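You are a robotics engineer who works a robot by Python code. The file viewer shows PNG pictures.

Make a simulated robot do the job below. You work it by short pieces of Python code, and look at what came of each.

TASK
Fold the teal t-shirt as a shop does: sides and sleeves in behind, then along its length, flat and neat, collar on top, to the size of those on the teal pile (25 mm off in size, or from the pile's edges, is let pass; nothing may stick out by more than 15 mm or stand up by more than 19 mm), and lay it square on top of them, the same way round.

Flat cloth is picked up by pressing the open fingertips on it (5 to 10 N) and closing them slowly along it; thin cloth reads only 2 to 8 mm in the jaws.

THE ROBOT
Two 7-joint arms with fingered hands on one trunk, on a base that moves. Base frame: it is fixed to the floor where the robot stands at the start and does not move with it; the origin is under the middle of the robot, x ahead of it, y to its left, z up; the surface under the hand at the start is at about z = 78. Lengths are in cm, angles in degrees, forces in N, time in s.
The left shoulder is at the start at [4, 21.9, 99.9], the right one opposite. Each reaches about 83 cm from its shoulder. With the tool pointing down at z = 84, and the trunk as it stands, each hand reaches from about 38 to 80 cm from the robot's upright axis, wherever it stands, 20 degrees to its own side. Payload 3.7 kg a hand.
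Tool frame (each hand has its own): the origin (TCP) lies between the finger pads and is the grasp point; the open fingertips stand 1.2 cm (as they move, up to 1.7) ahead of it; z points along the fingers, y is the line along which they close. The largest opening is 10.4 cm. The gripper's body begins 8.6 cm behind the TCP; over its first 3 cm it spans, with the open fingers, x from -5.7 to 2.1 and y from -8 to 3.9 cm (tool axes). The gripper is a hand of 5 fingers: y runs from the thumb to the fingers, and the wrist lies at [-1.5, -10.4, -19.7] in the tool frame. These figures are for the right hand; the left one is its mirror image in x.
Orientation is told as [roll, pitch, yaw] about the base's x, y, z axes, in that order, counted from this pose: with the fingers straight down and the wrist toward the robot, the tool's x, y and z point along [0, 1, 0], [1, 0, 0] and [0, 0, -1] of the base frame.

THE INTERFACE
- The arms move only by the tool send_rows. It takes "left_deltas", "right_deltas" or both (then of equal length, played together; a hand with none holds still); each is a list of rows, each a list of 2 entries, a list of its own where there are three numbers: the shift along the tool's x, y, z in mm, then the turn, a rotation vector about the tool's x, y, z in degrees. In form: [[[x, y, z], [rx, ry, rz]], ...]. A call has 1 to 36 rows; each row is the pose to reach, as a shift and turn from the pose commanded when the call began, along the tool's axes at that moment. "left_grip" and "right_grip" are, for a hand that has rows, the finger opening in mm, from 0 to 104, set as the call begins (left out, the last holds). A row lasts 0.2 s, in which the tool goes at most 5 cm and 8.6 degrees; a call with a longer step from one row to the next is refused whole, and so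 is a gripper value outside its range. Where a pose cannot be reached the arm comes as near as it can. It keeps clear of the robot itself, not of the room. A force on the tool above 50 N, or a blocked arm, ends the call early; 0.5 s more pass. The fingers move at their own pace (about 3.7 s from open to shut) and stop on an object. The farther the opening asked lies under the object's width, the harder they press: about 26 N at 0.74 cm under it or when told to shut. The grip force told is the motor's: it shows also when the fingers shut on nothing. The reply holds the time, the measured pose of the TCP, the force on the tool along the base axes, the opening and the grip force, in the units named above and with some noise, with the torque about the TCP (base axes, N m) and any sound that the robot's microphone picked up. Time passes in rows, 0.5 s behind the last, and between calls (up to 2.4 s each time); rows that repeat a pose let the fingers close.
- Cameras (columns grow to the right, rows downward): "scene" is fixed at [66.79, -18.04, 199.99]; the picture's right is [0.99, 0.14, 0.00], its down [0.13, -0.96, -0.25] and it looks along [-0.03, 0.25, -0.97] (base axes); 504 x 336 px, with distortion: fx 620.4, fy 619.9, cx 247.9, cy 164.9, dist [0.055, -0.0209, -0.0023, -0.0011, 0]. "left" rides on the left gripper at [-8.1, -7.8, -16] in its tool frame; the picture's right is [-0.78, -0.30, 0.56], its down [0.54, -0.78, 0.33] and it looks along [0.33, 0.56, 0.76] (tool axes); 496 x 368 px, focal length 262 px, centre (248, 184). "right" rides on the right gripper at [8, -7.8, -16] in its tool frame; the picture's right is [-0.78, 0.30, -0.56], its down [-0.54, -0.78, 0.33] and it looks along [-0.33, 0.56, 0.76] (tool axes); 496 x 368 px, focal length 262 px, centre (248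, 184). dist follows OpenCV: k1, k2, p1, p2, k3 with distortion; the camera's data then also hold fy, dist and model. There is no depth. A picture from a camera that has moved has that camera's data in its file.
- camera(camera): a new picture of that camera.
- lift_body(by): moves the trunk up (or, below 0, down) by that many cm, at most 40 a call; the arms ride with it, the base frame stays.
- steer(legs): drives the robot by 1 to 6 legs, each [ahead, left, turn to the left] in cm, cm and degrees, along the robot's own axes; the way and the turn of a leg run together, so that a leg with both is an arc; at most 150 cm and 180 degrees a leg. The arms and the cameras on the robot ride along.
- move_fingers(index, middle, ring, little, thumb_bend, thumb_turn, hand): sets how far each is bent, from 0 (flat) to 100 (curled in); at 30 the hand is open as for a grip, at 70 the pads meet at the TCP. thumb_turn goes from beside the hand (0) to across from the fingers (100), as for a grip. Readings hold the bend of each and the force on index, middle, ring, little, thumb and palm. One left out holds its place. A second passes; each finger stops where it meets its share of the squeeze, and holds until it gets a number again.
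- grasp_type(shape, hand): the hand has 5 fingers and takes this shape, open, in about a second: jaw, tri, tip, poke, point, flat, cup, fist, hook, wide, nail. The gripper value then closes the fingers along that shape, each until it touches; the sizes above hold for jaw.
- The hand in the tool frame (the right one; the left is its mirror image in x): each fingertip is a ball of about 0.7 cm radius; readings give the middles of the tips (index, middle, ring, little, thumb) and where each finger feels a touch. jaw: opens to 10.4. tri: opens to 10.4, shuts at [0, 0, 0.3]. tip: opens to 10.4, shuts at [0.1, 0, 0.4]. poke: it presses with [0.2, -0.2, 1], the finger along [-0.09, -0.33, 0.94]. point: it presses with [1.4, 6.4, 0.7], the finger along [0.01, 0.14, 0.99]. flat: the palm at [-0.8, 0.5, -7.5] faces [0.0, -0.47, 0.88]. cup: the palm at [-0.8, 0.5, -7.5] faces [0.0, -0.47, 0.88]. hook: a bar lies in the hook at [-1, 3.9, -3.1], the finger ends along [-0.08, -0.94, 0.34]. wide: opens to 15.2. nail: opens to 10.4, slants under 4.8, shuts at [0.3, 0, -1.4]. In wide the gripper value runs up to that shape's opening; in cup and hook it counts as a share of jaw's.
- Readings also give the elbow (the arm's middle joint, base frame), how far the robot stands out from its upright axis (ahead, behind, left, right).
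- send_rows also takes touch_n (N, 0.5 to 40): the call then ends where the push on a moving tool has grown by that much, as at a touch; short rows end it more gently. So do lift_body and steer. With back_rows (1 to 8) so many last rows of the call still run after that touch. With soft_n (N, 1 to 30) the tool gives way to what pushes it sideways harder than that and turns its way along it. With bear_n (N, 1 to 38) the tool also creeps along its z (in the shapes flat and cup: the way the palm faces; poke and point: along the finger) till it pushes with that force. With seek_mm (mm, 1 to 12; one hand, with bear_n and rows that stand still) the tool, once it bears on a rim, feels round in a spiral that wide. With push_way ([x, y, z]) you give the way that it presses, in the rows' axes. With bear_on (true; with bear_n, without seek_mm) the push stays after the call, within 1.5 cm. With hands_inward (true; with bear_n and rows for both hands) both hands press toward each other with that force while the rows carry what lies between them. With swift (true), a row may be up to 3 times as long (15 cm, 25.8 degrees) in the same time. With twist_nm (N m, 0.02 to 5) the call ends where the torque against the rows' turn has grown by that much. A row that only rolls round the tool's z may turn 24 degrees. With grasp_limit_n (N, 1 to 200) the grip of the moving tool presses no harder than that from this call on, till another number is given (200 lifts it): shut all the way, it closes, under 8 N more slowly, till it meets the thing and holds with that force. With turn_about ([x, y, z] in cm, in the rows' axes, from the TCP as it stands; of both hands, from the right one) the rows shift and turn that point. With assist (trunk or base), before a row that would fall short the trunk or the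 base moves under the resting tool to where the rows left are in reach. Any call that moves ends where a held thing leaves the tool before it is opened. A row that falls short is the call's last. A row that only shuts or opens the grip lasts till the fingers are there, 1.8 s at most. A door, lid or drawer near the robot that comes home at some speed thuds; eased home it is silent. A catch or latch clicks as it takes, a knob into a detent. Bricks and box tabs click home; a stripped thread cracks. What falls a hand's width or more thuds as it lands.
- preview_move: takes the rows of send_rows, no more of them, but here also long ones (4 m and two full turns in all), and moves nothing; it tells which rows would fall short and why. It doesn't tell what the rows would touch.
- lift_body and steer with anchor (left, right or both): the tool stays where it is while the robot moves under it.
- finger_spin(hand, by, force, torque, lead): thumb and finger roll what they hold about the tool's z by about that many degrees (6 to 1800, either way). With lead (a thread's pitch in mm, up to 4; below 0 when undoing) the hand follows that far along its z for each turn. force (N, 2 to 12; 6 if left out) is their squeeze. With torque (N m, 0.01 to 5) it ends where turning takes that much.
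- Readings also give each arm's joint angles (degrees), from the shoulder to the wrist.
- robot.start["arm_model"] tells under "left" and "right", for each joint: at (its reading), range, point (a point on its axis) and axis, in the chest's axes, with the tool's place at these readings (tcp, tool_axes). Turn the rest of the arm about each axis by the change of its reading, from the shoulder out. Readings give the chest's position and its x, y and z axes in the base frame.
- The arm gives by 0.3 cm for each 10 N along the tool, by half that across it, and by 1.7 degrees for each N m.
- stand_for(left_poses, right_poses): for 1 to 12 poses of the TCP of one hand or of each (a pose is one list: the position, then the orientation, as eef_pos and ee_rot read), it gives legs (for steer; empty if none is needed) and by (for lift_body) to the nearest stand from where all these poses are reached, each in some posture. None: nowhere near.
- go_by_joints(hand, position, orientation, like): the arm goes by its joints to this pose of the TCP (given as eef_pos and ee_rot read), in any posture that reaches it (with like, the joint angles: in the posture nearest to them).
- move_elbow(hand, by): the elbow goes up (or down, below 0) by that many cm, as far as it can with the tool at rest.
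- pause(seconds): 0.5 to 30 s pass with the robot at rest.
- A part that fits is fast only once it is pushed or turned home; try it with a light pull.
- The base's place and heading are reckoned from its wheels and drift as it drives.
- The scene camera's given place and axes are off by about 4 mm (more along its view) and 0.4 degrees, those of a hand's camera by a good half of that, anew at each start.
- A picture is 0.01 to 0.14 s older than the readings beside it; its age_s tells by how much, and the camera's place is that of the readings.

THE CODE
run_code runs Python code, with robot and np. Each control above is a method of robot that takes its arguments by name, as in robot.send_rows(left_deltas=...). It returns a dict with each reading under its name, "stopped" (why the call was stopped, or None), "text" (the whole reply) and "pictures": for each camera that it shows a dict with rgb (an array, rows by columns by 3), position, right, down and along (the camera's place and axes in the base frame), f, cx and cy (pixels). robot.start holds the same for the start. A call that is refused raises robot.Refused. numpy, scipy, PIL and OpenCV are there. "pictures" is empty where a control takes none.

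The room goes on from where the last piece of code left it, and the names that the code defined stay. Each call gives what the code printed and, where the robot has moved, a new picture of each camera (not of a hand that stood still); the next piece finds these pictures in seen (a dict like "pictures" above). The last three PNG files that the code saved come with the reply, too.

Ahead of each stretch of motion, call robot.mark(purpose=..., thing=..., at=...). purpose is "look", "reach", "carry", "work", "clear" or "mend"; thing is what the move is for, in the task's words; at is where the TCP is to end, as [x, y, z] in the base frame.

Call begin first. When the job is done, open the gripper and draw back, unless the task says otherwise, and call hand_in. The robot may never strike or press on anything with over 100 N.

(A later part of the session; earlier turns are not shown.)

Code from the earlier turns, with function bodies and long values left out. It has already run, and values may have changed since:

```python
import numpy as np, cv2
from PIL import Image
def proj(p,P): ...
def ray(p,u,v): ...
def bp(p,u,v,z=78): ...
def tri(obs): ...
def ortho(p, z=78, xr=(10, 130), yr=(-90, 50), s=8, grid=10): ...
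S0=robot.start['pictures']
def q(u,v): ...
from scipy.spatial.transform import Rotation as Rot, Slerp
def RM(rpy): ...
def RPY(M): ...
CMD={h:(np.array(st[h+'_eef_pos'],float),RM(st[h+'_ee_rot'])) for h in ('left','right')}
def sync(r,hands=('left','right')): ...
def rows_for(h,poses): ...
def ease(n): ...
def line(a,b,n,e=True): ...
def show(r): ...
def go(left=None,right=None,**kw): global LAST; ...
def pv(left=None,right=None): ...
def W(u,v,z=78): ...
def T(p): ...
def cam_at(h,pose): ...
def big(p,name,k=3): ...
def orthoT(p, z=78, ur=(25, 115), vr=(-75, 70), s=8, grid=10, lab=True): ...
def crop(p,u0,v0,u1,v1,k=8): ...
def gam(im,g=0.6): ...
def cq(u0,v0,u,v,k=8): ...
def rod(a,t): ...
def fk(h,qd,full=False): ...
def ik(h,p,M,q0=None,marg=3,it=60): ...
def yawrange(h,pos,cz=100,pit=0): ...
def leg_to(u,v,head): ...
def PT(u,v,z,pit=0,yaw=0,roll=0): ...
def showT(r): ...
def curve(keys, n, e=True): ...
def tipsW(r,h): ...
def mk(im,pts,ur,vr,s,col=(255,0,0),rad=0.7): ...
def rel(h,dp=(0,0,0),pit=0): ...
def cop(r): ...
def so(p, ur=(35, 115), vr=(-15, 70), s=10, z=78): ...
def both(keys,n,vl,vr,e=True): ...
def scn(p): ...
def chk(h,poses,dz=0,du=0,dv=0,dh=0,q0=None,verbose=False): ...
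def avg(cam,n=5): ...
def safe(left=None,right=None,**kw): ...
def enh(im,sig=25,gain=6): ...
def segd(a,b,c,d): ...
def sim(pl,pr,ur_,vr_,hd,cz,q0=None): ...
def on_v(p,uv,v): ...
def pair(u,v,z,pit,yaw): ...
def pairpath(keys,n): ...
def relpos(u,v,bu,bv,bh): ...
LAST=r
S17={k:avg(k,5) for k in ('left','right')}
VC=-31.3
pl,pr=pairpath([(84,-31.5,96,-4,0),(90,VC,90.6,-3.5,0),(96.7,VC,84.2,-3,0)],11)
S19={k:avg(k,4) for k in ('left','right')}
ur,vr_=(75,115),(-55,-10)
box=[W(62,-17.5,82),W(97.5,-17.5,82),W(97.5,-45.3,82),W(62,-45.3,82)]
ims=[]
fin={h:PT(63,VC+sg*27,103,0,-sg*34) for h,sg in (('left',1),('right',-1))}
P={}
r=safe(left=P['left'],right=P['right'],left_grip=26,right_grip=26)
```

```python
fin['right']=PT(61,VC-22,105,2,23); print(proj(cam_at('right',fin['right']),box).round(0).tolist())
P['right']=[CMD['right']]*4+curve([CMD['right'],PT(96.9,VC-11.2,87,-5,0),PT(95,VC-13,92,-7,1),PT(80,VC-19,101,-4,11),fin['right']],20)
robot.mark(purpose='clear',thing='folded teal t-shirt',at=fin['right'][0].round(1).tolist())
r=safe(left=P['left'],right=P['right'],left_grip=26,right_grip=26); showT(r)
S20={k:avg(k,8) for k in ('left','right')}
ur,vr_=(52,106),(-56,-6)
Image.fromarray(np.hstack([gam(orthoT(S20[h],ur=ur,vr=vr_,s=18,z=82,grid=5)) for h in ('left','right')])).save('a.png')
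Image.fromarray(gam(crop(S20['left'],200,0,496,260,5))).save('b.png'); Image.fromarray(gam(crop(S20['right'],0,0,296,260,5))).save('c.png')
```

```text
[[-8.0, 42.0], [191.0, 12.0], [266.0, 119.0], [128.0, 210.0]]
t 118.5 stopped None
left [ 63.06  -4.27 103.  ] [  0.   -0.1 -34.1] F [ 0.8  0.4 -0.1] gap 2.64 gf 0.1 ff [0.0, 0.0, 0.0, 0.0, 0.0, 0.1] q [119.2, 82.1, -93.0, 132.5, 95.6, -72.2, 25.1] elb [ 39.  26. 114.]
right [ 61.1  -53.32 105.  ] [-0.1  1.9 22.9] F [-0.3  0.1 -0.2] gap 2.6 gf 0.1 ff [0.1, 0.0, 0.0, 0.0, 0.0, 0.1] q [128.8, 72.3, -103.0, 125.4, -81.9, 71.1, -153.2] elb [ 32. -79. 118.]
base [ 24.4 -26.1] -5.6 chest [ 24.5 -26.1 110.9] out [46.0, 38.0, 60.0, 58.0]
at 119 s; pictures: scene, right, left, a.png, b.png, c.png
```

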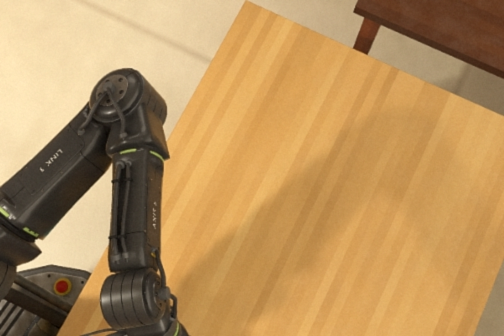

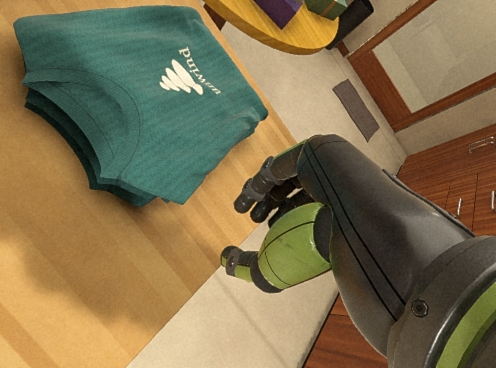

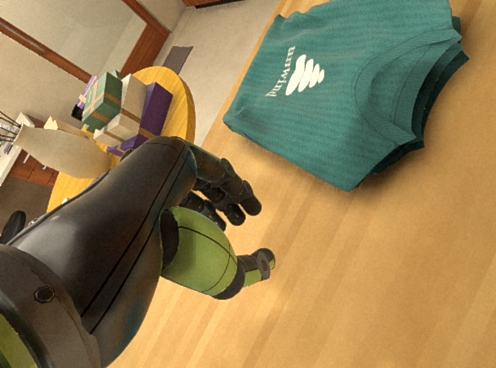

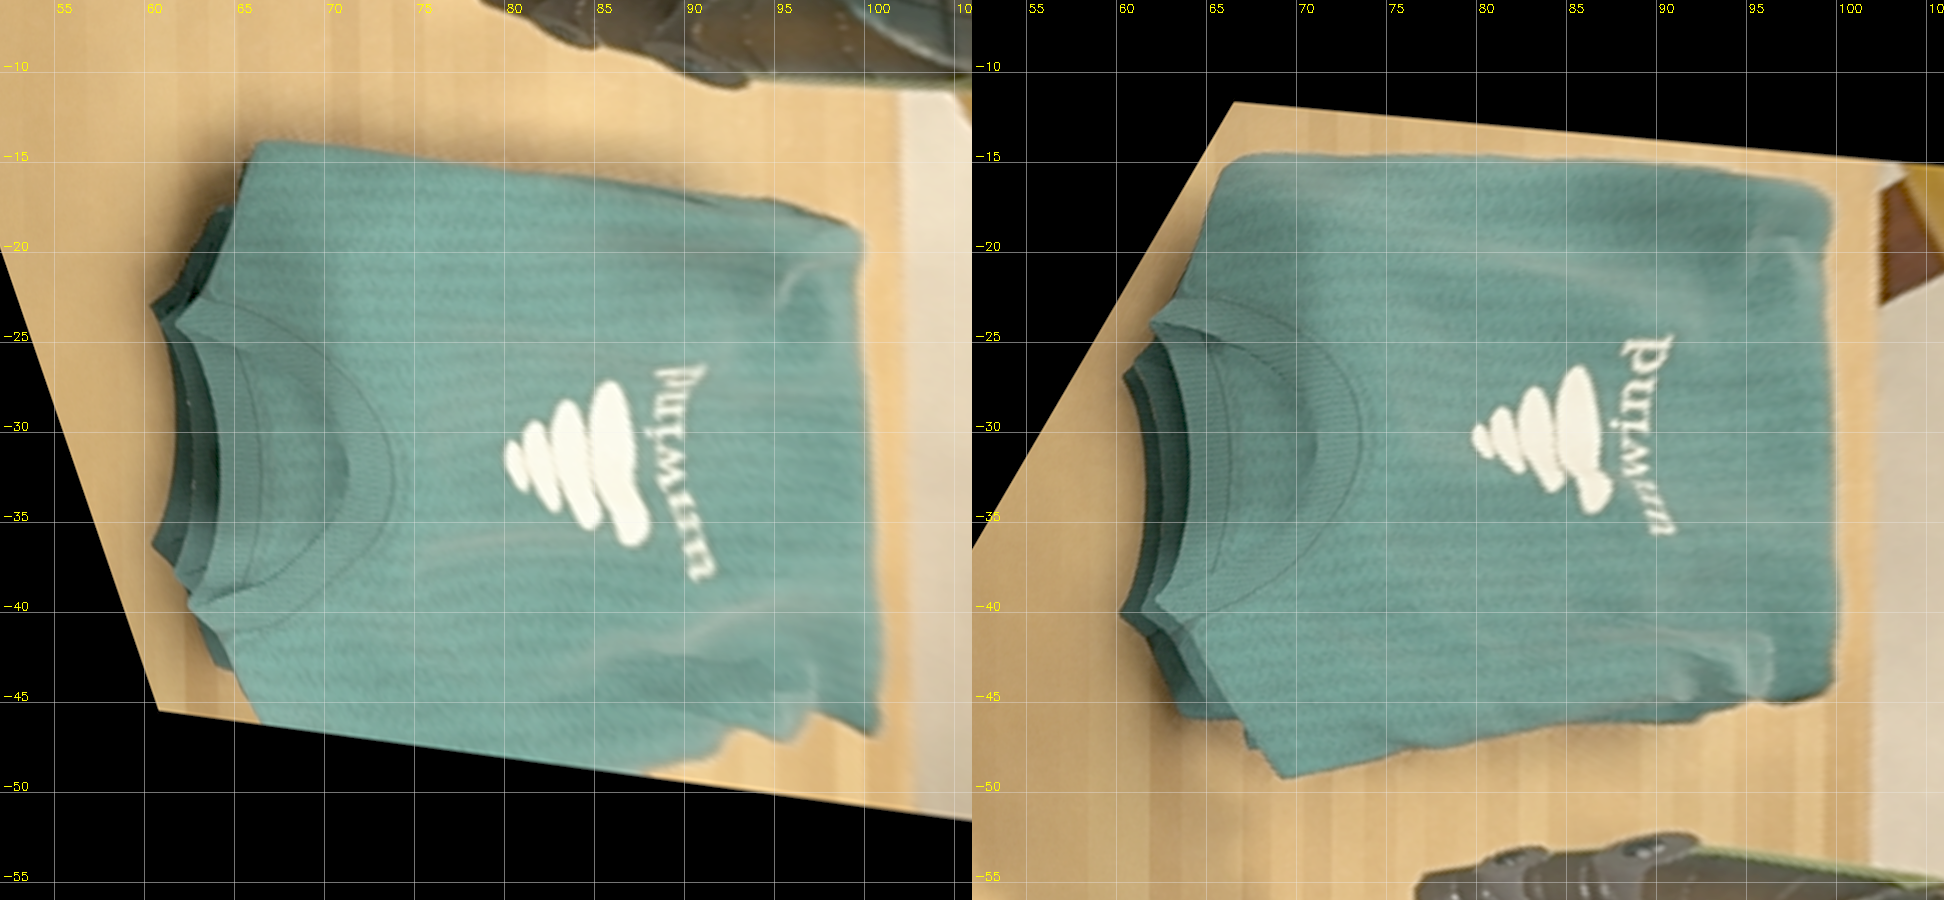

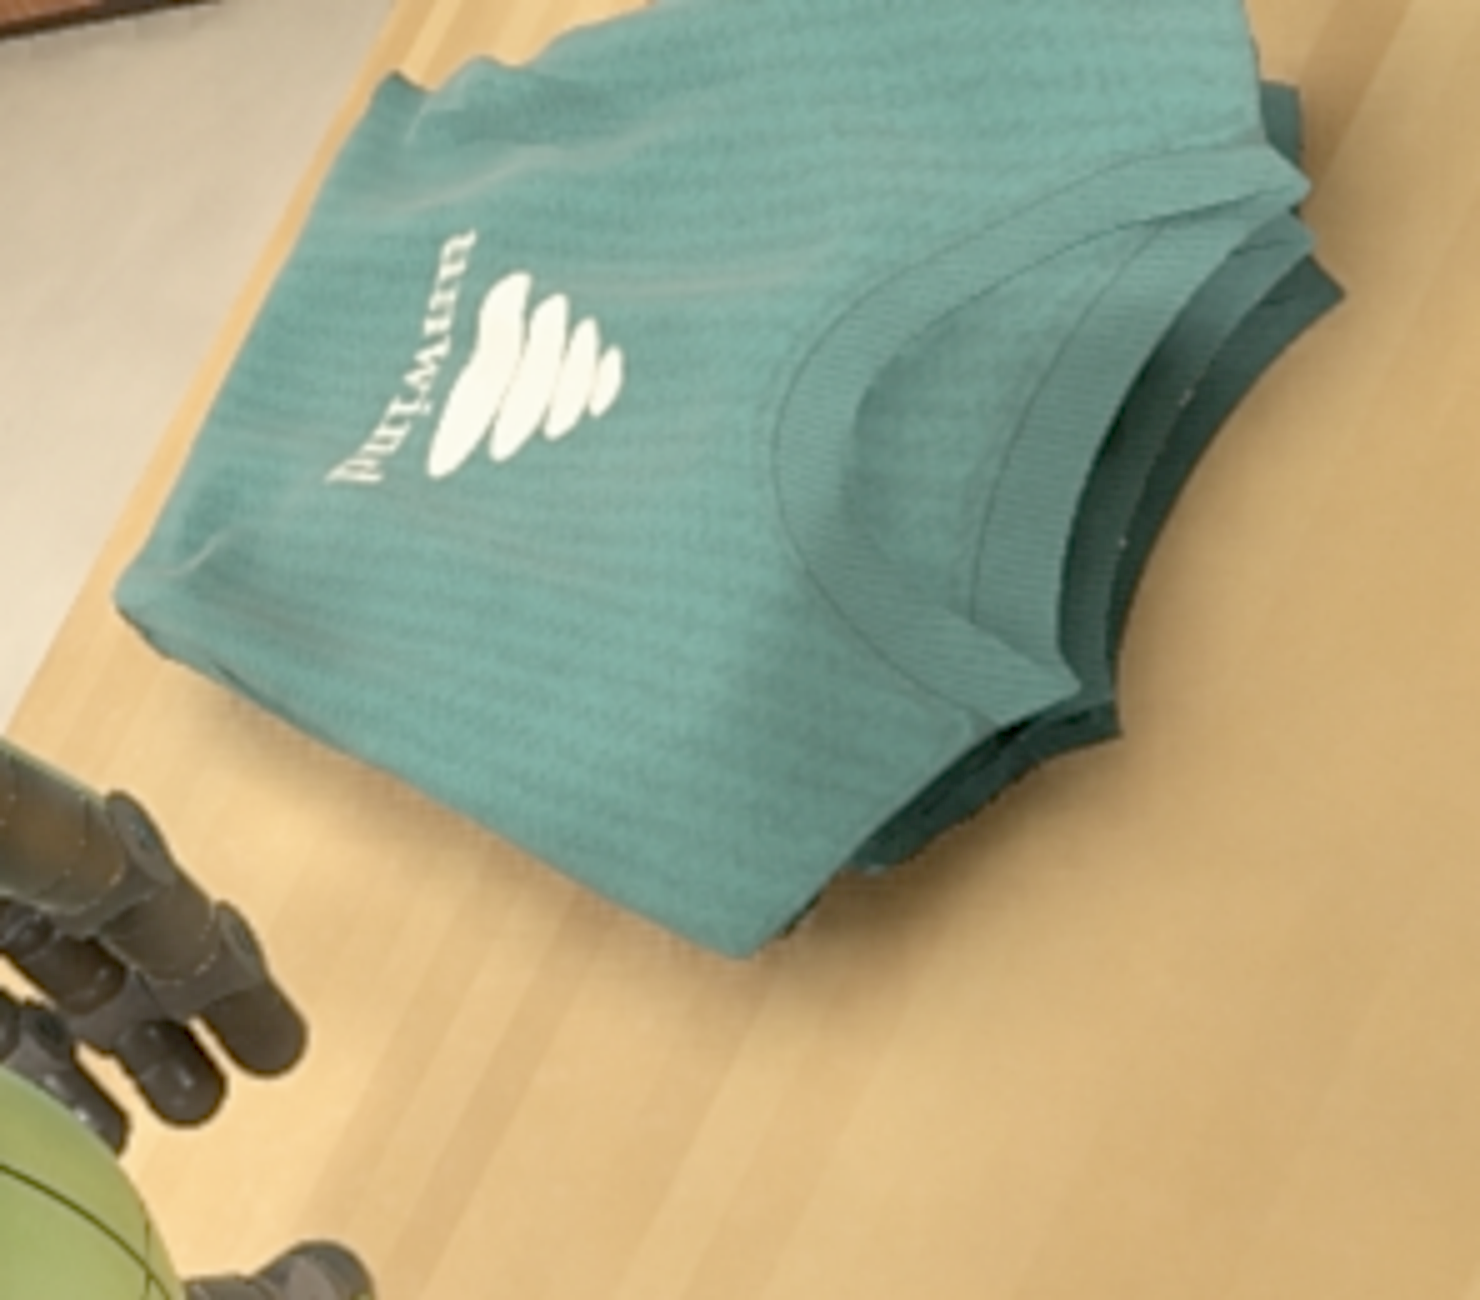

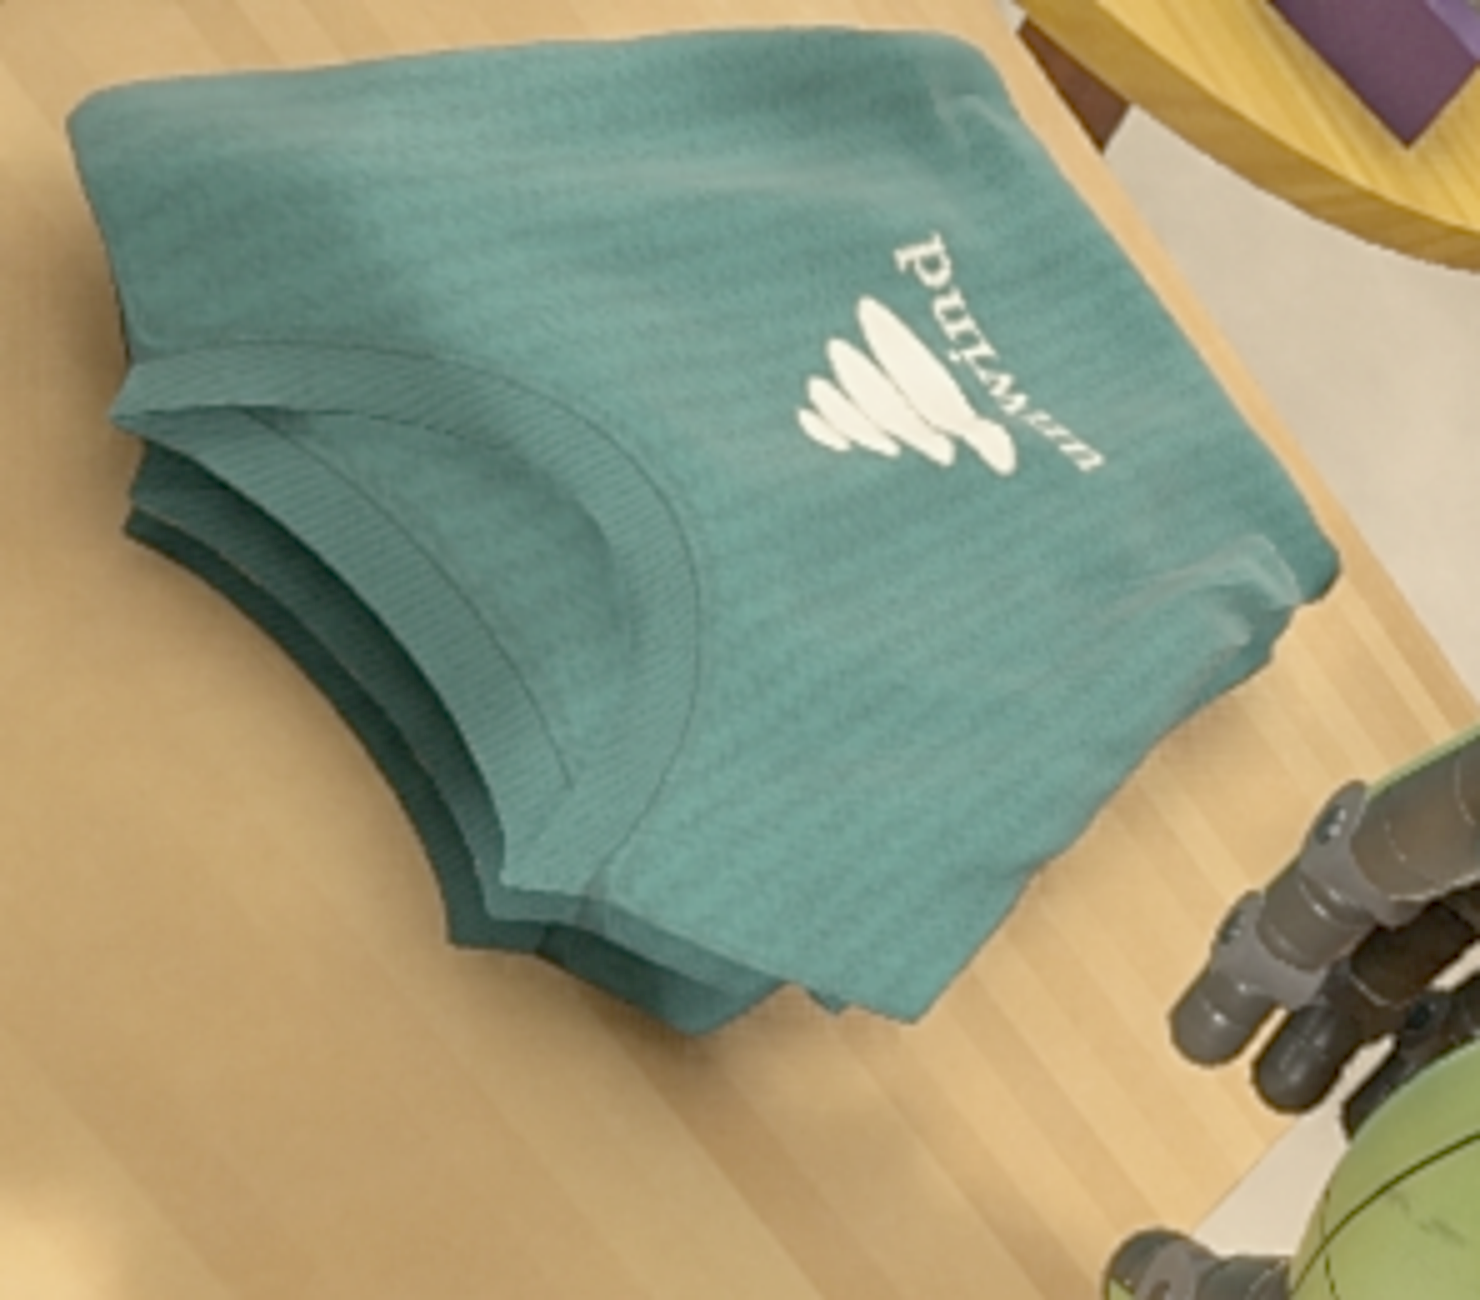

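```python
S20={k:avg(k,24) for k in ('left','right')}
def hp(im,s1=1.0,s2=10):
    g=np.log(im.astype(np.float32).mean(2)+8); return cv2.GaussianBlur(g,(0,0),s1)-cv2.GaussianBlur(g,(0,0),s2)
def stereo(pa,pb,ur,vr,zs,s=10,win=14,off=(0,0)):
    sc_=[]
    pb=dict(pb); pb['position']=pb['position']+W(off[0],off[1],0)
    for z in zs:
        A=hp(orthoT(pa,z=z,ur=ur,vr=vr,s=s,grid=0),1.0,5);B=hp(orthoT(pb,z=z,ur=ur,vr=vr,s=s,grid=0),1.0,5)
        G=lambda x:cv2.GaussianBlur(x,(0,0),win)
        sc_.append(G(A*B)/np.sqrt(G(A*A)*G(B*B)+1e-10))
    return np.array(sc_)
L20,R20=S20['left'],S20['right']
def cb(u,v): return (200+(u+.5)/5-.5,(v+.5)/5-.5)
def cc(u,v): return ((u+.5)/5-.5,(v+.5)/5-.5)
for n,a,b in (('collar tip L',(1080,690),(108,415)),('collar tip R',(1310,187),(503,882)),('neck L',(965,725),(135,355)),('neck R',(1258,150),(600,880)),('logo top',(622,372),(808,432)),('big pebble L',(435,478),(864,297)),('big pebble R',(520,274),(1008,474)),('d',(328,480),(938,235)),('u',(472,232),(1095,470)),('shoulder L',(745,958),(72,115)),('fold R',(395,70),(1335,570)),('fold L',(118,600),(985,55)),('low collar L',(1120,738),(125,525)),('low collar R',(1345,293),(450,945)),('collar bottom',(778,440),(672,490))):
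    X,e=tri([(L20,*cb(*a)),(R20,*cc(*b))]); print(n,T(X).round(1),e)
ur,vr_=(58,104),(-52,-10); zs=np.arange(79.5,87,0.15)
C=stereo(L20,R20,ur,vr_,zs,win=16)
H=zs[C.argmax(0)]; cm=cv2.applyColorMap(np.clip((H-80)/6*255,0,255).astype(np.uint8),cv2.COLORMAP_JET)[...,::-1]*(C.max(0)>0.3)[...,None]
Image.fromarray(np.hstack([cm.astype(np.uint8),gam(orthoT(R20,z=83.3,ur=ur,vr=vr_,s=10,grid=5))])).resize((1840,840)).save('a.png')
print(np.round(H[30:400:30,50:420:30],1))
```

```text
collar tip L [ 61.7 -23.9  82.2] [array([-0.7, -0.2]), array([-0.7,  0.3])]
collar tip R [ 62.2 -39.4  82.3] [array([0.8, 0.2]), array([ 0.7, -0.4])]
neck L [ 63.6 -22.2  81.9] [array([1.8, 0.7]), array([ 1.9, -0.8])]
neck R [ 64.1 -40.6  82.3] [array([-0.8, -0.1]), array([-0.6,  0.4])]
logo top [ 78.8 -31.1  83.6] [array([0.8, 0.4]), array([ 0.7, -0.5])]
big pebble L [ 85.1 -26.7  82.7] [array([0.1, 0.1]), array([ 0.1, -0.1])]
big pebble R [ 85.4 -35.   83.4] [array([1.1, 0.6]), array([ 1. , -0.8])]
d [ 89.5 -25.5  83.4] [array([0.1, 0.1]), array([ 0.1, -0.1])]
u [ 88.4 -36.4  84. ] [array([0.3, 0.2]), array([ 0.3, -0.2])]
shoulder L [ 66.7 -14.2  80.7] [array([0.6, 0.3]), array([ 0.6, -0.3])]
fold R [ 97.2 -44.6  83.9] [array([1.4, 0.9]), array([ 1.3, -1.1])]
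fold L [ 98.1 -18.5  83.1] [array([-0.7, -0.4]), array([-0.6,  0.6])]
low collar L [ 61.3 -24.6  78.2] [array([-0.9, -0.3]), array([-0.9,  0.4])]
low collar R [ 61.1 -39.3  78.2] [array([1.1, 0.2]), array([ 0.9, -0.5])]
collar bottom [ 73.9 -30.6  81.7] [array([-1.8, -0.7]), array([-1.6,  1. ])]
[[84.5 84.3 84.3 84.3 84.8 84.6 84.6 84.8 85.1 85.2 85.4 84.  81.3]
 [85.2 84.5 84.3 86.  84.8 84.6 84.6 84.8 85.1 85.2 85.4 83.6 84.5]
 [85.8 85.5 84.9 80.1 80.3 80.3 84.8 84.9 85.1 85.2 85.4 83.6 79.5]
 [85.8 85.8 86.  83.9 83.9 81.6 81.5 81.5 83.4 83.3 83.7 83.6 81.3]
 [81.9 82.7 86.  83.9 81.6 80.3 82.8 82.7 83.4 83.4 83.3 83.4 81.3]
 [81.8 81.8 82.5 83.7 82.8 82.8 82.8 82.7 82.4 83.3 83.4 83.3 80.9]
 [81.2 81.5 82.5 82.7 83.  83.  82.8 82.7 82.4 82.4 82.2 80.  80.7]
 [82.7 82.7 82.7 84.2 83.  83.1 83.3 82.8 82.5 82.5 81.6 81.2 79.6]
 [82.5 82.7 83.4 86.  81.8 80.6 83.3 83.6 84.  82.8 82.8 81.5 80. ]
 [80.9 82.2 83.4 81.5 81.8 80.4 80.1 80.1 83.  86.4 79.6 81.6 80.3]
 [80.4 80.3 80.  80.1 80.6 79.5 84.8 81.2 81.  81.  81.5 81.5 79.6]
 [84.  82.7 81.8 83.  82.5 83.7 84.6 85.1 85.8 86.7 85.5 81.5 79.8]
 [82.5 82.7 81.5 81.5 82.5 83.6 84.6 85.1 83.9 86.7 85.5 85.4 84. ]]
at 119 s; pictures: a.png
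```

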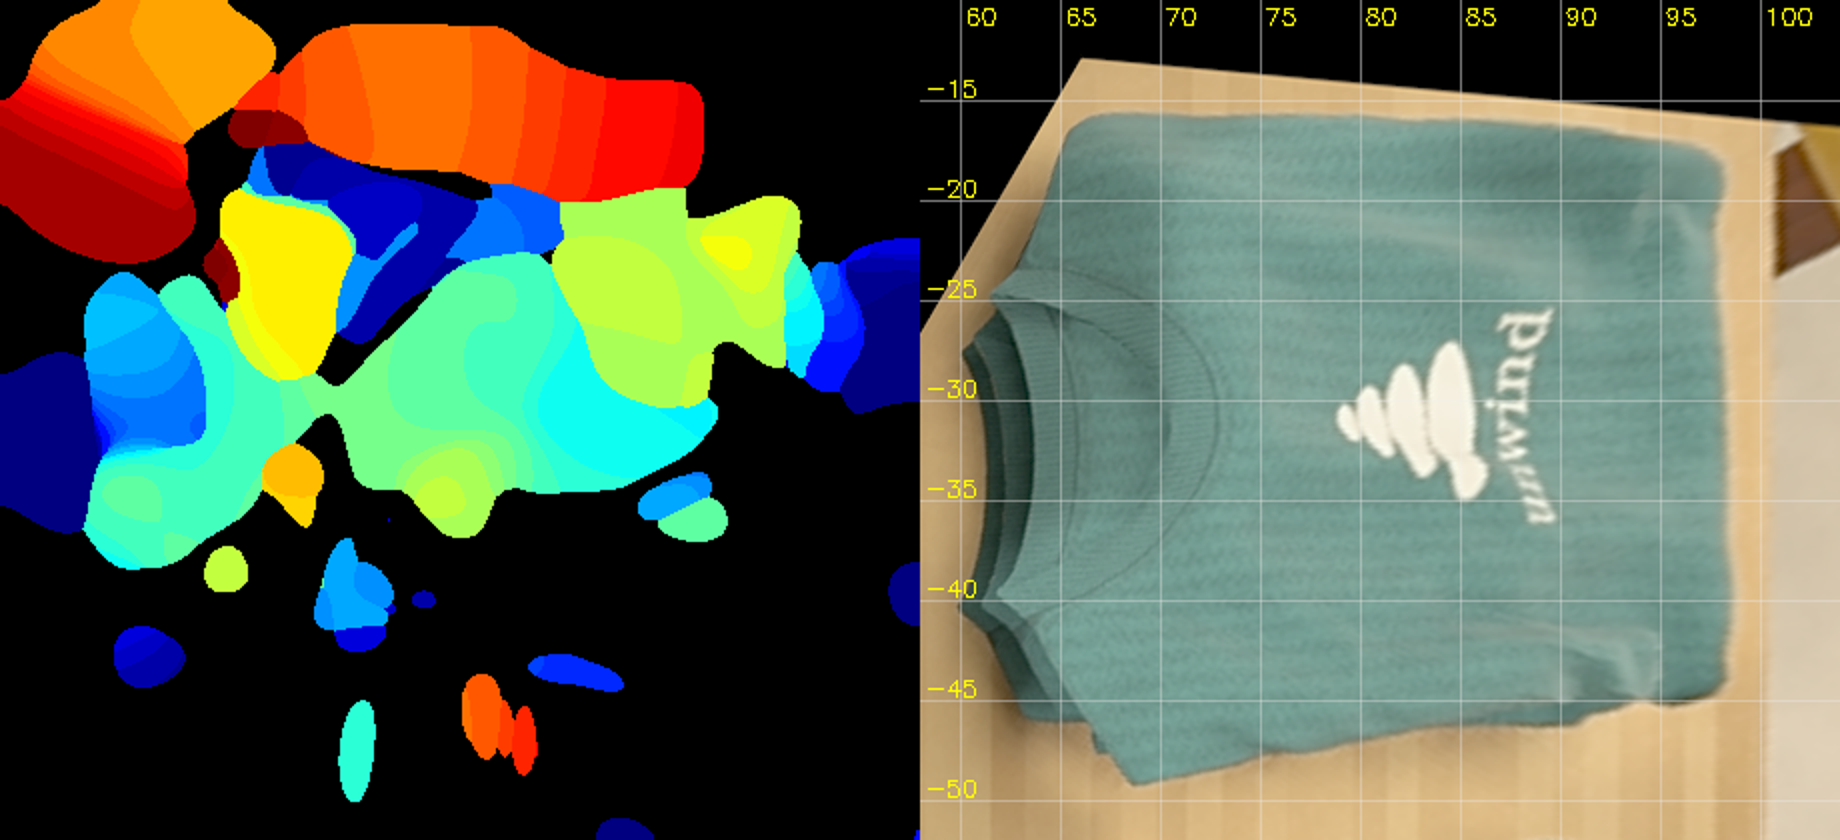

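```python
import shutil,os,sys,importlib.util
print(sys.version,os.cpu_count(),[ (c,shutil.which(c)) for c in ('gcc','cc','g++','clang','tcc')])
print([(m,importlib.util.find_spec(m) is not None) for m in ('numba','matplotlib','scipy')])
import scipy; print(np.__version__,scipy.__version__)
Image.fromarray(np.hstack([gam(crop(S17['left'],230,180,496,368,4)),gam(crop(S17['right'],0,180,266,368,4))])).save('a.png')
```

```text
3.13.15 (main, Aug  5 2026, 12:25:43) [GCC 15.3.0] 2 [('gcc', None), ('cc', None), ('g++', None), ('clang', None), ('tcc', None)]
[('numba', False), ('matplotlib', False), ('scipy', True)]
2.3.5 1.16.1
at 119 s; pictures: none, as the robot has not moved
```

```python
tl=PT(68.3,-21.1,85.5,0.8,15); tr=PT(68.5,-42.1,85.5,0.6,15)
robot.mark(purpose='mend',thing='teal t-shirt, too wide at the collar end',at=W(68.5,-42.1,82.5).round(1).tolist())
pl=curve([CMD['left'],PT(67,-17,92,0,0),tl],11); pr=curve([CMD['right'],PT(67,-45,92,0,17),tr],11)
r=safe(left=pl,right=pr,left_grip=28,right_grip=28); showT(r)
S21={k:avg(k,4) for k in ('left','right')}
ur,vr_=(55,95),(-52,-10)
Image.fromarray(np.hstack([mk(gam(orthoT(S21[h],ur=ur,vr=vr_,s=20,z=82.3,grid=5)),np.vstack([tipsW(r,'left'),tipsW(r,'right')]),ur,vr_,20) for h in ('left','right')])).save('a.png')
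```

```text
t 121.7 stopped None
left [ 68.39 -21.19  85.47] [-0.1  0.8 14.9] F [ 0.5  0.4 -0.2] gap 2.78 gf 0.0 ff [0.1, 0.0, 0.1, 0.1, 0.0, 0.0] q [97.6, 28.0, -109.4, 122.3, 54.4, -89.6, 119.2] elb [ 60.   6. 114.]
right [ 68.61 -42.21  85.43] [ 0.2  0.6 15. ] F [-0.5  0.2 -0.2] gap 2.7 gf 0.0 ff [0.0, 0.1, 0.0, 0.0, 0.0, 0.0] q [100.9, 45.3, -114.4, 121.9, -128.6, 54.7, -108.4] elb [ 47. -72. 115.]
base [ 24.4 -26.1] -5.6 chest [ 24.6 -26.1 110.8] out [52.0, 38.0, 42.0, 50.0]
at 123 s; pictures: scene, right, left, a.png
```

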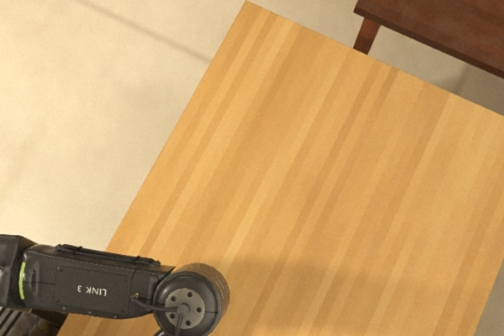

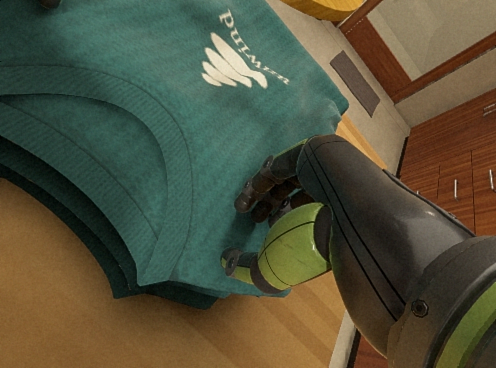

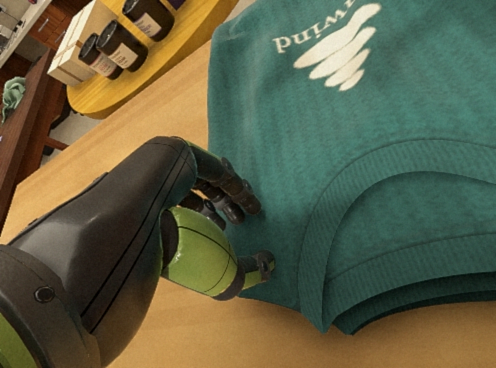

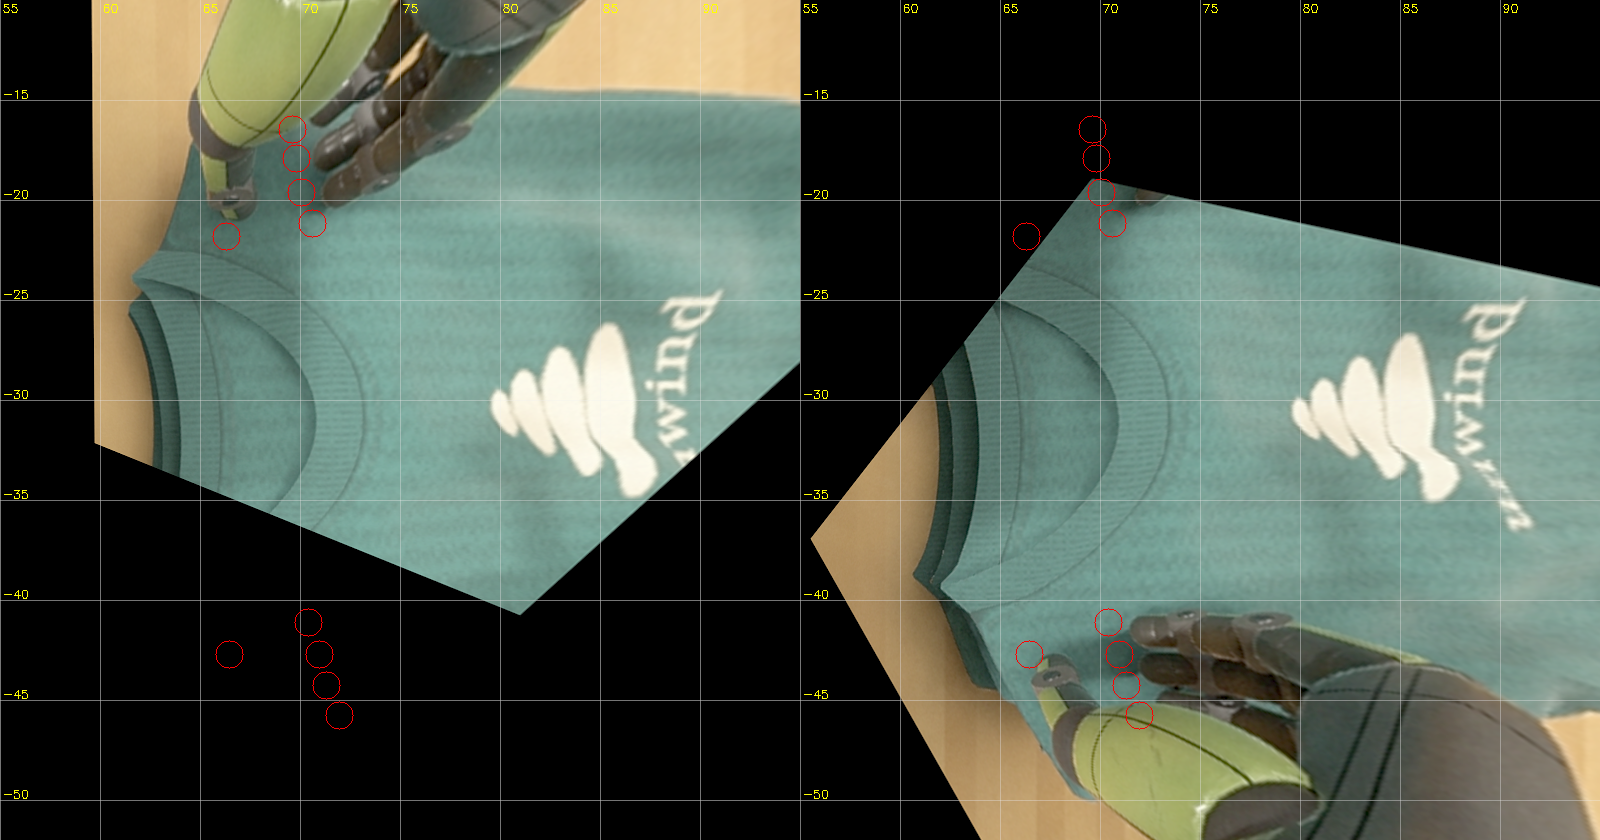

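```python
tl=PT(67.8,-21.3,83.5,0,15); tr=PT(68.4,-41.8,83.5,0,15)
r=go(left=line(CMD['left'],tl,3),right=line(CMD['right'],tr,3))
F0={h:(np.array(r[h+'_wrist_force']),np.array(r[h+'_ft_torque'])) for h in ('left','right')}
r=go(left=[CMD['left']]*9,right=[CMD['right']]*9,bear_n=6); showT(r); cop(r)
for h in F0:
    F=T(np.array(r[h+'_wrist_force'])-F0[h][0]); t=T(np.array(r[h+'_ft_torque'])-F0[h][1]); print(h,F.round(1),round(-100*t[1]/F[2],1),round(100*t[0]/F[2],1))
```

```text
t 126.0 stopped None
left [ 68.   -21.3   83.49] [ 0.1 -0.4 14.9] F [2.1 0.9 6.7] gap 2.78 gf 0.0 ff [0.0, 0.0, 0.0, 0.1, 0.0, 0.0] q [94.9, 26.7, -111.2, 122.1, 50.4, -90.3, 121.5] elb [ 61.   5. 113.]
right [ 68.55 -41.95  83.67] [-0.3 -0.3 15. ] F [-0.8 -1.6  6. ] gap 2.72 gf 0.2 ff [0.0, 0.0, 0.1, 0.1, 0.1, 0.0] q [97.8, 44.5, -114.7, 121.6, -133.8, 54.7, -105.6] elb [ 48. -71. 113.]
base [ 24.4 -26.1] -5.6 chest [ 24.5 -26.1 110.9] out [52.0, 38.0, 41.0, 50.0]
left cop u,v 0.7 0.4 Fz 6.7
right cop u,v 2.6 -1.4 Fz 6.0
left [0.3 0.  3.4] 3.3 1.1
right [-1.3 -0.3  1.9] 2.0 -1.0
at 126 s; pictures: scene, right, left
```

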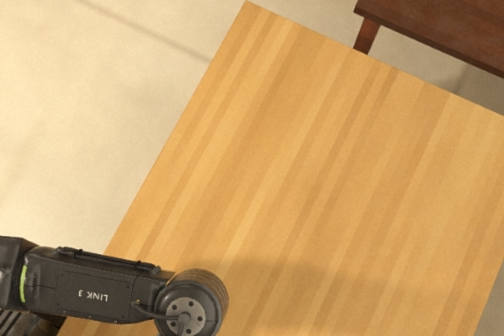

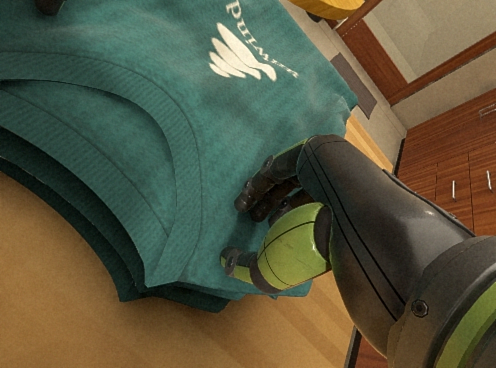

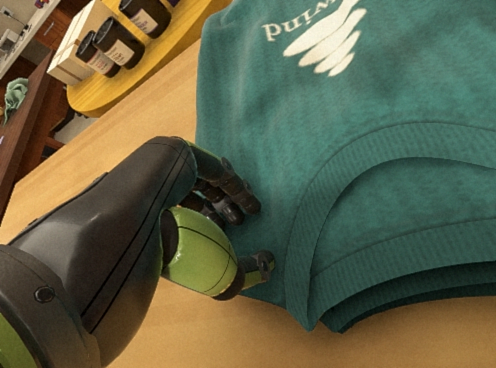

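```python
def tilt(h,a):
    p,M=CMD[h]; return (p,Rot.from_rotvec(M[:,0]*np.radians(a)).as_matrix()@M)
r=go(left=[tilt('left',-1.2)]+[tilt('left',-2.4)]*3,right=[tilt('right',-1.8)]+[tilt('right',-3.5)]*3,bear_n=7); showT(r); cop(r)
r=go(left=[CMD['left']]*7,right=[CMD['right']]*7,bear_n=7,left_grip=0,right_grip=0); showT(r); cop(r)
pl=line(CMD['left'],PT(68,-21.2,93,-5,15),7); pr=line(CMD['right'],PT(68.4,-42.0,93,-5,15),7)
r=safe(left=pl,right=pr); showT(r)
S22={k:avg(k,3) for k in ('left','right')}
Image.fromarray(np.hstack([gam(S22['left']['rgb'],0.5),gam(S22['right']['rgb'],0.5)])).resize((1984,736),Image.BICUBIC).save('a.png')
```

```text
t 129.3 stopped None
left [ 67.93 -21.32  83.42] [-0.2 -2.7 15.1] F [0.9 2.  7.6] gap 2.92 gf 0.1 ff [0.0, 0.0, 0.1, 0.1, 0.0, 0.0] q [94.4, 25.9, -112.0, 123.0, 47.9, -92.1, 123.7] elb [ 61.   5. 112.]
right [ 68.59 -41.86  83.59] [ 0.1 -3.8 14.8] F [ 1.  -0.6  6.9] gap 1.92 gf 0.8 ff [0.0, 0.1, 0.0, 0.0, 0.0, 0.0] q [95.7, 46.0, -114.2, 123.5, -140.5, 54.7, -102.2] elb [ 47. -72. 112.]
base [ 24.4 -26.1] -5.6 chest [ 24.5 -26.1 110.9] out [51.0, 38.0, 41.0, 51.0]
left cop u,v 0.4 0.8 Fz 7.6
right cop u,v 0.3 -0.8 Fz 6.9
t 132.7 stopped None
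left [ 67.92 -21.37  83.34] [-0.1 -2.6 15. ] F [ 1.  -0.2  7.6] gap 0.0 gf 26.8 ff [0.0, 0.0, 0.0, 0.0, 0.0, 0.0] q [94.4, 25.9, -111.9, 123.0, 47.9, -92.0, 123.6] elb [ 61.   5. 112.]
right [ 68.68 -41.8   83.48] [-0.1 -4.  14.9] F [1.3 0.2 7.1] gap 0.4 gf 26.1 ff [0.0, 0.0, 0.0, 0.0, 0.1, 0.1] q [95.4, 45.8, -114.2, 123.4, -141.0, 54.7, -102.0] elb [ 47. -72. 112.]
base [ 24.4 -26.1] -5.6 chest [ 24.5 -26.1 110.9] out [51.0, 38.0, 41.0, 51.0]
left cop u,v -0.2 -0.8 Fz 7.6
right cop u,v 1.9 -0.8 Fz 7.1
t 134.7 stopped None
left [ 67.95 -21.12  92.7 ] [ 0.3 -4.7 14.9] F [ 1.1 -0.4 -0.7] gap 0.0 gf 25.6 ff [0.0, 0.0, 0.0, 0.0, 0.0, 0.0] q [104.7, 27.8, -103.2, 126.5, 60.2, -97.8, 118.6] elb [ 60.   6. 118.]
right [ 68.26 -42.09  92.6 ] [ 0.2 -4.3 14.9] F [-0.1  0.7 -0.4] gap 0.32 gf 25.1 ff [0.0, 0.1, 0.0, 0.0, 0.0, 0.0] q [107.7, 49.0, -108.8, 127.1, -123.1, 58.9, -110.0] elb [ 45. -73. 117.]
base [ 24.4 -26.1] -5.6 chest [ 24.6 -26.1 110.8] out [50.0, 38.0, 41.0, 52.0]
at 135 s; pictures: scene, right, left, a.png
```

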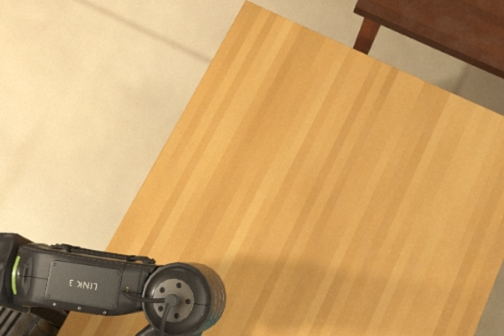

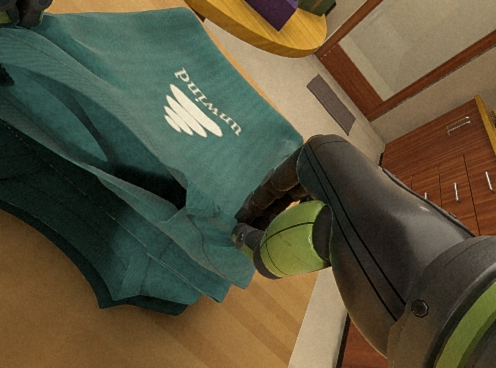

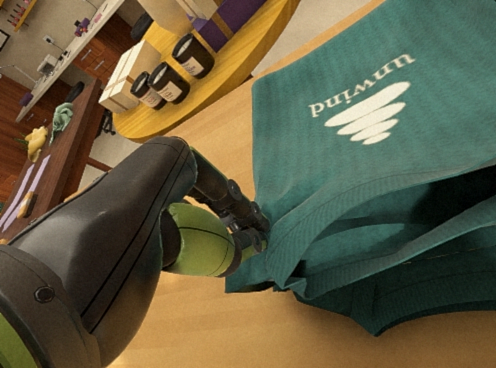

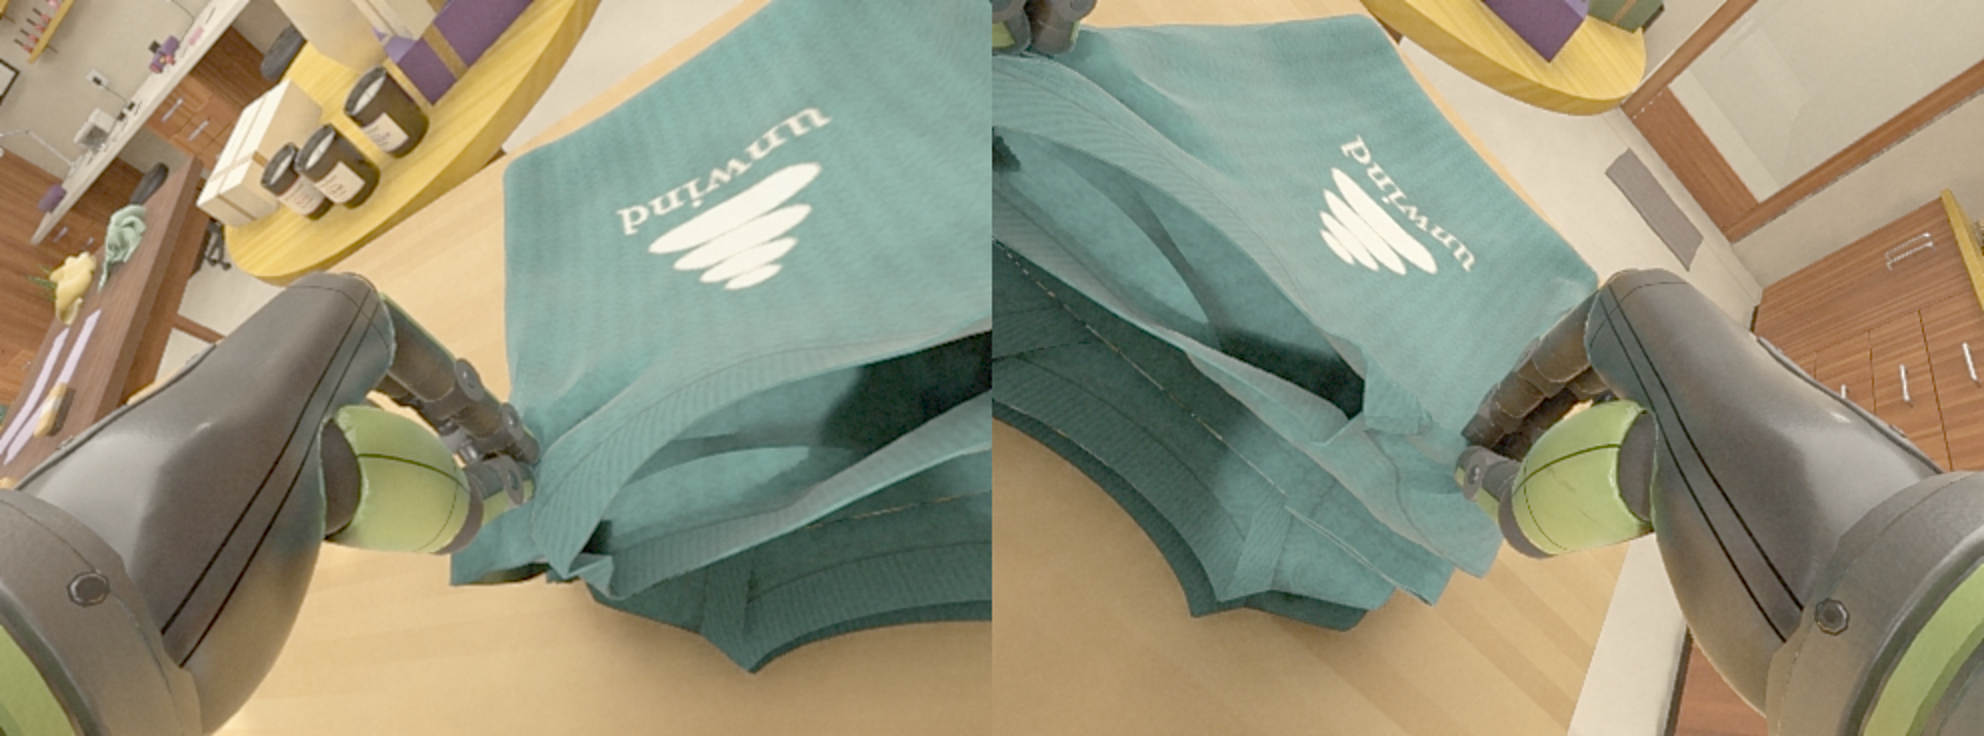

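```python
for n,uv in (('hem corner R',(221,300)),('hem R2',(230,285)),('hem mid',(60,185))): print(n,[T(bp(S22['right'],*uv,z)).round(1) for z in (81,82)])
bc=T(LAST['chest position']); bh=LAST['robot x, y, heading'][2]+19
HW=10.45
def pair2(u,v,z,pit,yaw,hy):
    c,s=np.cos(np.radians(yaw)),np.sin(np.radians(yaw))
    return PT(u-s*HW,v+c*HW,z,pit,hy),PT(u+s*HW,v-c*HW,z,pit,hy)
def pp2(keys,n):
    from scipy.interpolate import PchipInterpolator
    K=np.array(keys,float); d=np.linalg.norm(np.diff(K[:,:3],axis=0),axis=1)+0.2*np.abs(np.diff(K[:,4]))+1e-6
    s=np.r_[0,np.cumsum(d)]; s/=s[-1]; f=PchipInterpolator(s,K)
    ps=[pair2(*f(t)) for t in np.clip(ease(n),0,1)]
    return [p[0] for p in ps],[p[1] for p in ps]
for pit in (-30,-45,-60):
  for hy in (-45,-60):
    a,b=pp2([(68.1,-31.6,105,-5,0,15),(68,-31.6,125,-20,0,10),(66,-31.6,147,pit,0,0),(62,-28,147,pit,-70,hy)],30)
    o,qs,G=sim(a,b,bc[0],bc[1],bh,123.2); print(pit,hy,o[:,:2].max(0).round(1),o[-1].round(1),o[:,2:4].min(0).round(1),qs['left'].round(0),qs['right'].round(0))
```

```text
hem corner R [array([ 68., -48.,  81.]), array([ 67.6, -47.6,  82. ])]
hem R2 [array([ 69.9, -48.1,  81. ]), array([ 69.4, -47.6,  82. ])]
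hem mid [array([ 65.9, -28.8,  81. ]), array([ 65.6, -29.1,  82. ])]
-30 -45 [0.  3.8] [ 0.   3.8 20.  13.3 43.3  1. ] [20.  13.3] [123.  36. -64.  89.  93. -72.  26.] [169.   6. -95.  91. -76. 114. -80.]
-30 -60 [0.  7.2] [ 0.   7.2 20.8 14.  44.   1. ] [20.8 13.9] [118.  36. -59.  82. 105. -71.   7.] [ 169.    2. -103.   87.  -72.  114.  -75.]
-45 -45 [0. 5.] [ 0.   5.  19.7 12.6 40.4  1. ] [19.7 12.6] [122.  46. -69. 104.  83. -53.  36.] [169.   6. -94. 100. -87. 114. -78.]
-45 -60 [0.  8.5] [ 0.   8.5 20.8 14.  48.5  1. ] [20.8 13.9] [115.  46. -63.  95. 105. -49.  10.] [ 169.   -0. -103.   92.  -83.  114.  -77.]
-60 -45 [0.  6.3] [ 0.   6.3 19.5 12.5 29.2  1. ] [19.5 12.5] [126.  53. -82. 115.  60. -34.  60.] [169.   6. -95. 108. -98. 114. -78.]
-60 -60 [0.  9.8] [ 0.   9.8 20.8 14.  37.9  1. ] [20.8 13.8] [121.  55. -81. 106. 103. -20.  15.] [ 169.   -2. -104.   98.  -94.  114.  -79.]
at 135 s; pictures: none, as the robot has not moved
```

```python
def relto(u,v,b0,b1):
    xy=relpos(u,v,*b0); c,s=np.cos(np.radians(b1[2])),np.sin(np.radians(b1[2]))
    return b1[0]+c*xy[0]-s*xy[1],b1[1]+s*xy[0]+c*xy[1]
B0=(bc[0],bc[1],bh); UC=60
for A_,hy in (((14,8,-20),-45),((16,10,-25),-45),((16,10,-30),-50),((18,8,-30),-45),((18,12,-35),-55),((16,6,-20),-35)):
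    u0,v0=relto(UC,-14,A_,B0); dh=B0[2]-A_[2]
    a,b=pp2([(68.1,-31.6,105,-5,0,15),(68,-31.6,125,-20,0,10),(67,-31.6,145,-35,-10,0),(u0,v0,145,-35,-90+dh,hy+dh)],24)
    o,qs,G=sim(a,b,*B0,123.2); s=f'{A_} {hy} p0 {u0:.0f},{v0:.0f} lift {o[:,:2].max(0).round(1)} {o[:,2:4].min(0).round(0)}'
    a,b=pp2([(UC,-14,145,-35,-90,hy),(UC,-13,141,-33,-90,hy),(UC,20,112,-15,-90,hy)],16)
    o,qs,G=sim(a,b,*A_,123.2,qs); s+=f' st1 {o[:,:2].max(0).round(1)} {o[:,2:4].min(0).round(0)}'
    for B_ in ((9,50,-15),(10,54,-20)):
        a,b=pp2([(UC,20,112,-15,-90,hy),(UC,54,82,-10,-90,hy)],12)
        o,q3,G=sim(a,b,*B_,108,dict(qs)); s+=f' st2 {o[:,:2].max(0).round(1)} {o[:,2:4].min(0).round(0)}'
    print(s)
```

```text
(14, 8, -20) -45 p0 75,-36 lift [0. 0.] [17. 10.] st1 [0.  7.6] [16.  9.] st2 [0.  0.1] [19. 10.] st2 [0. 0.] [19. 11.]
(16, 10, -25) -45 p0 74,-34 lift [0. 0.] [17. 10.] st1 [0.  7.8] [15. 10.] st2 [0.  0.1] [19. 10.] st2 [0. 0.] [19. 11.]
(16, 10, -30) -50 p0 75,-30 lift [0. 0.] [18. 11.] st1 [0.  9.9] [14. 10.] st2 [0.  0.8] [19. 10.] st2 [0. 0.] [19. 11.]
(18, 8, -30) -45 p0 72,-29 lift [0. 0.] [17. 10.] st1 [ 0. 11.] [12. 10.] st2 [0.  0.1] [19. 10.] st2 [0. 0.] [19. 11.]
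(18, 12, -35) -55 p0 74,-28 lift [0. 0.] [19. 11.] st1 [0.  9.8] [12. 11.] st2 [0.  1.4] [19. 10.] st2 [0.  0.5] [20. 11.]
(16, 6, -20) -35 p0 72,-35 lift [0. 0.] [15.  9.] st1 [0.  7.8] [15. 10.] st2 [0. 0.] [18. 11.] st2 [0. 0.] [18. 11.]
at 135 s; pictures: none, as the robot has not moved
```

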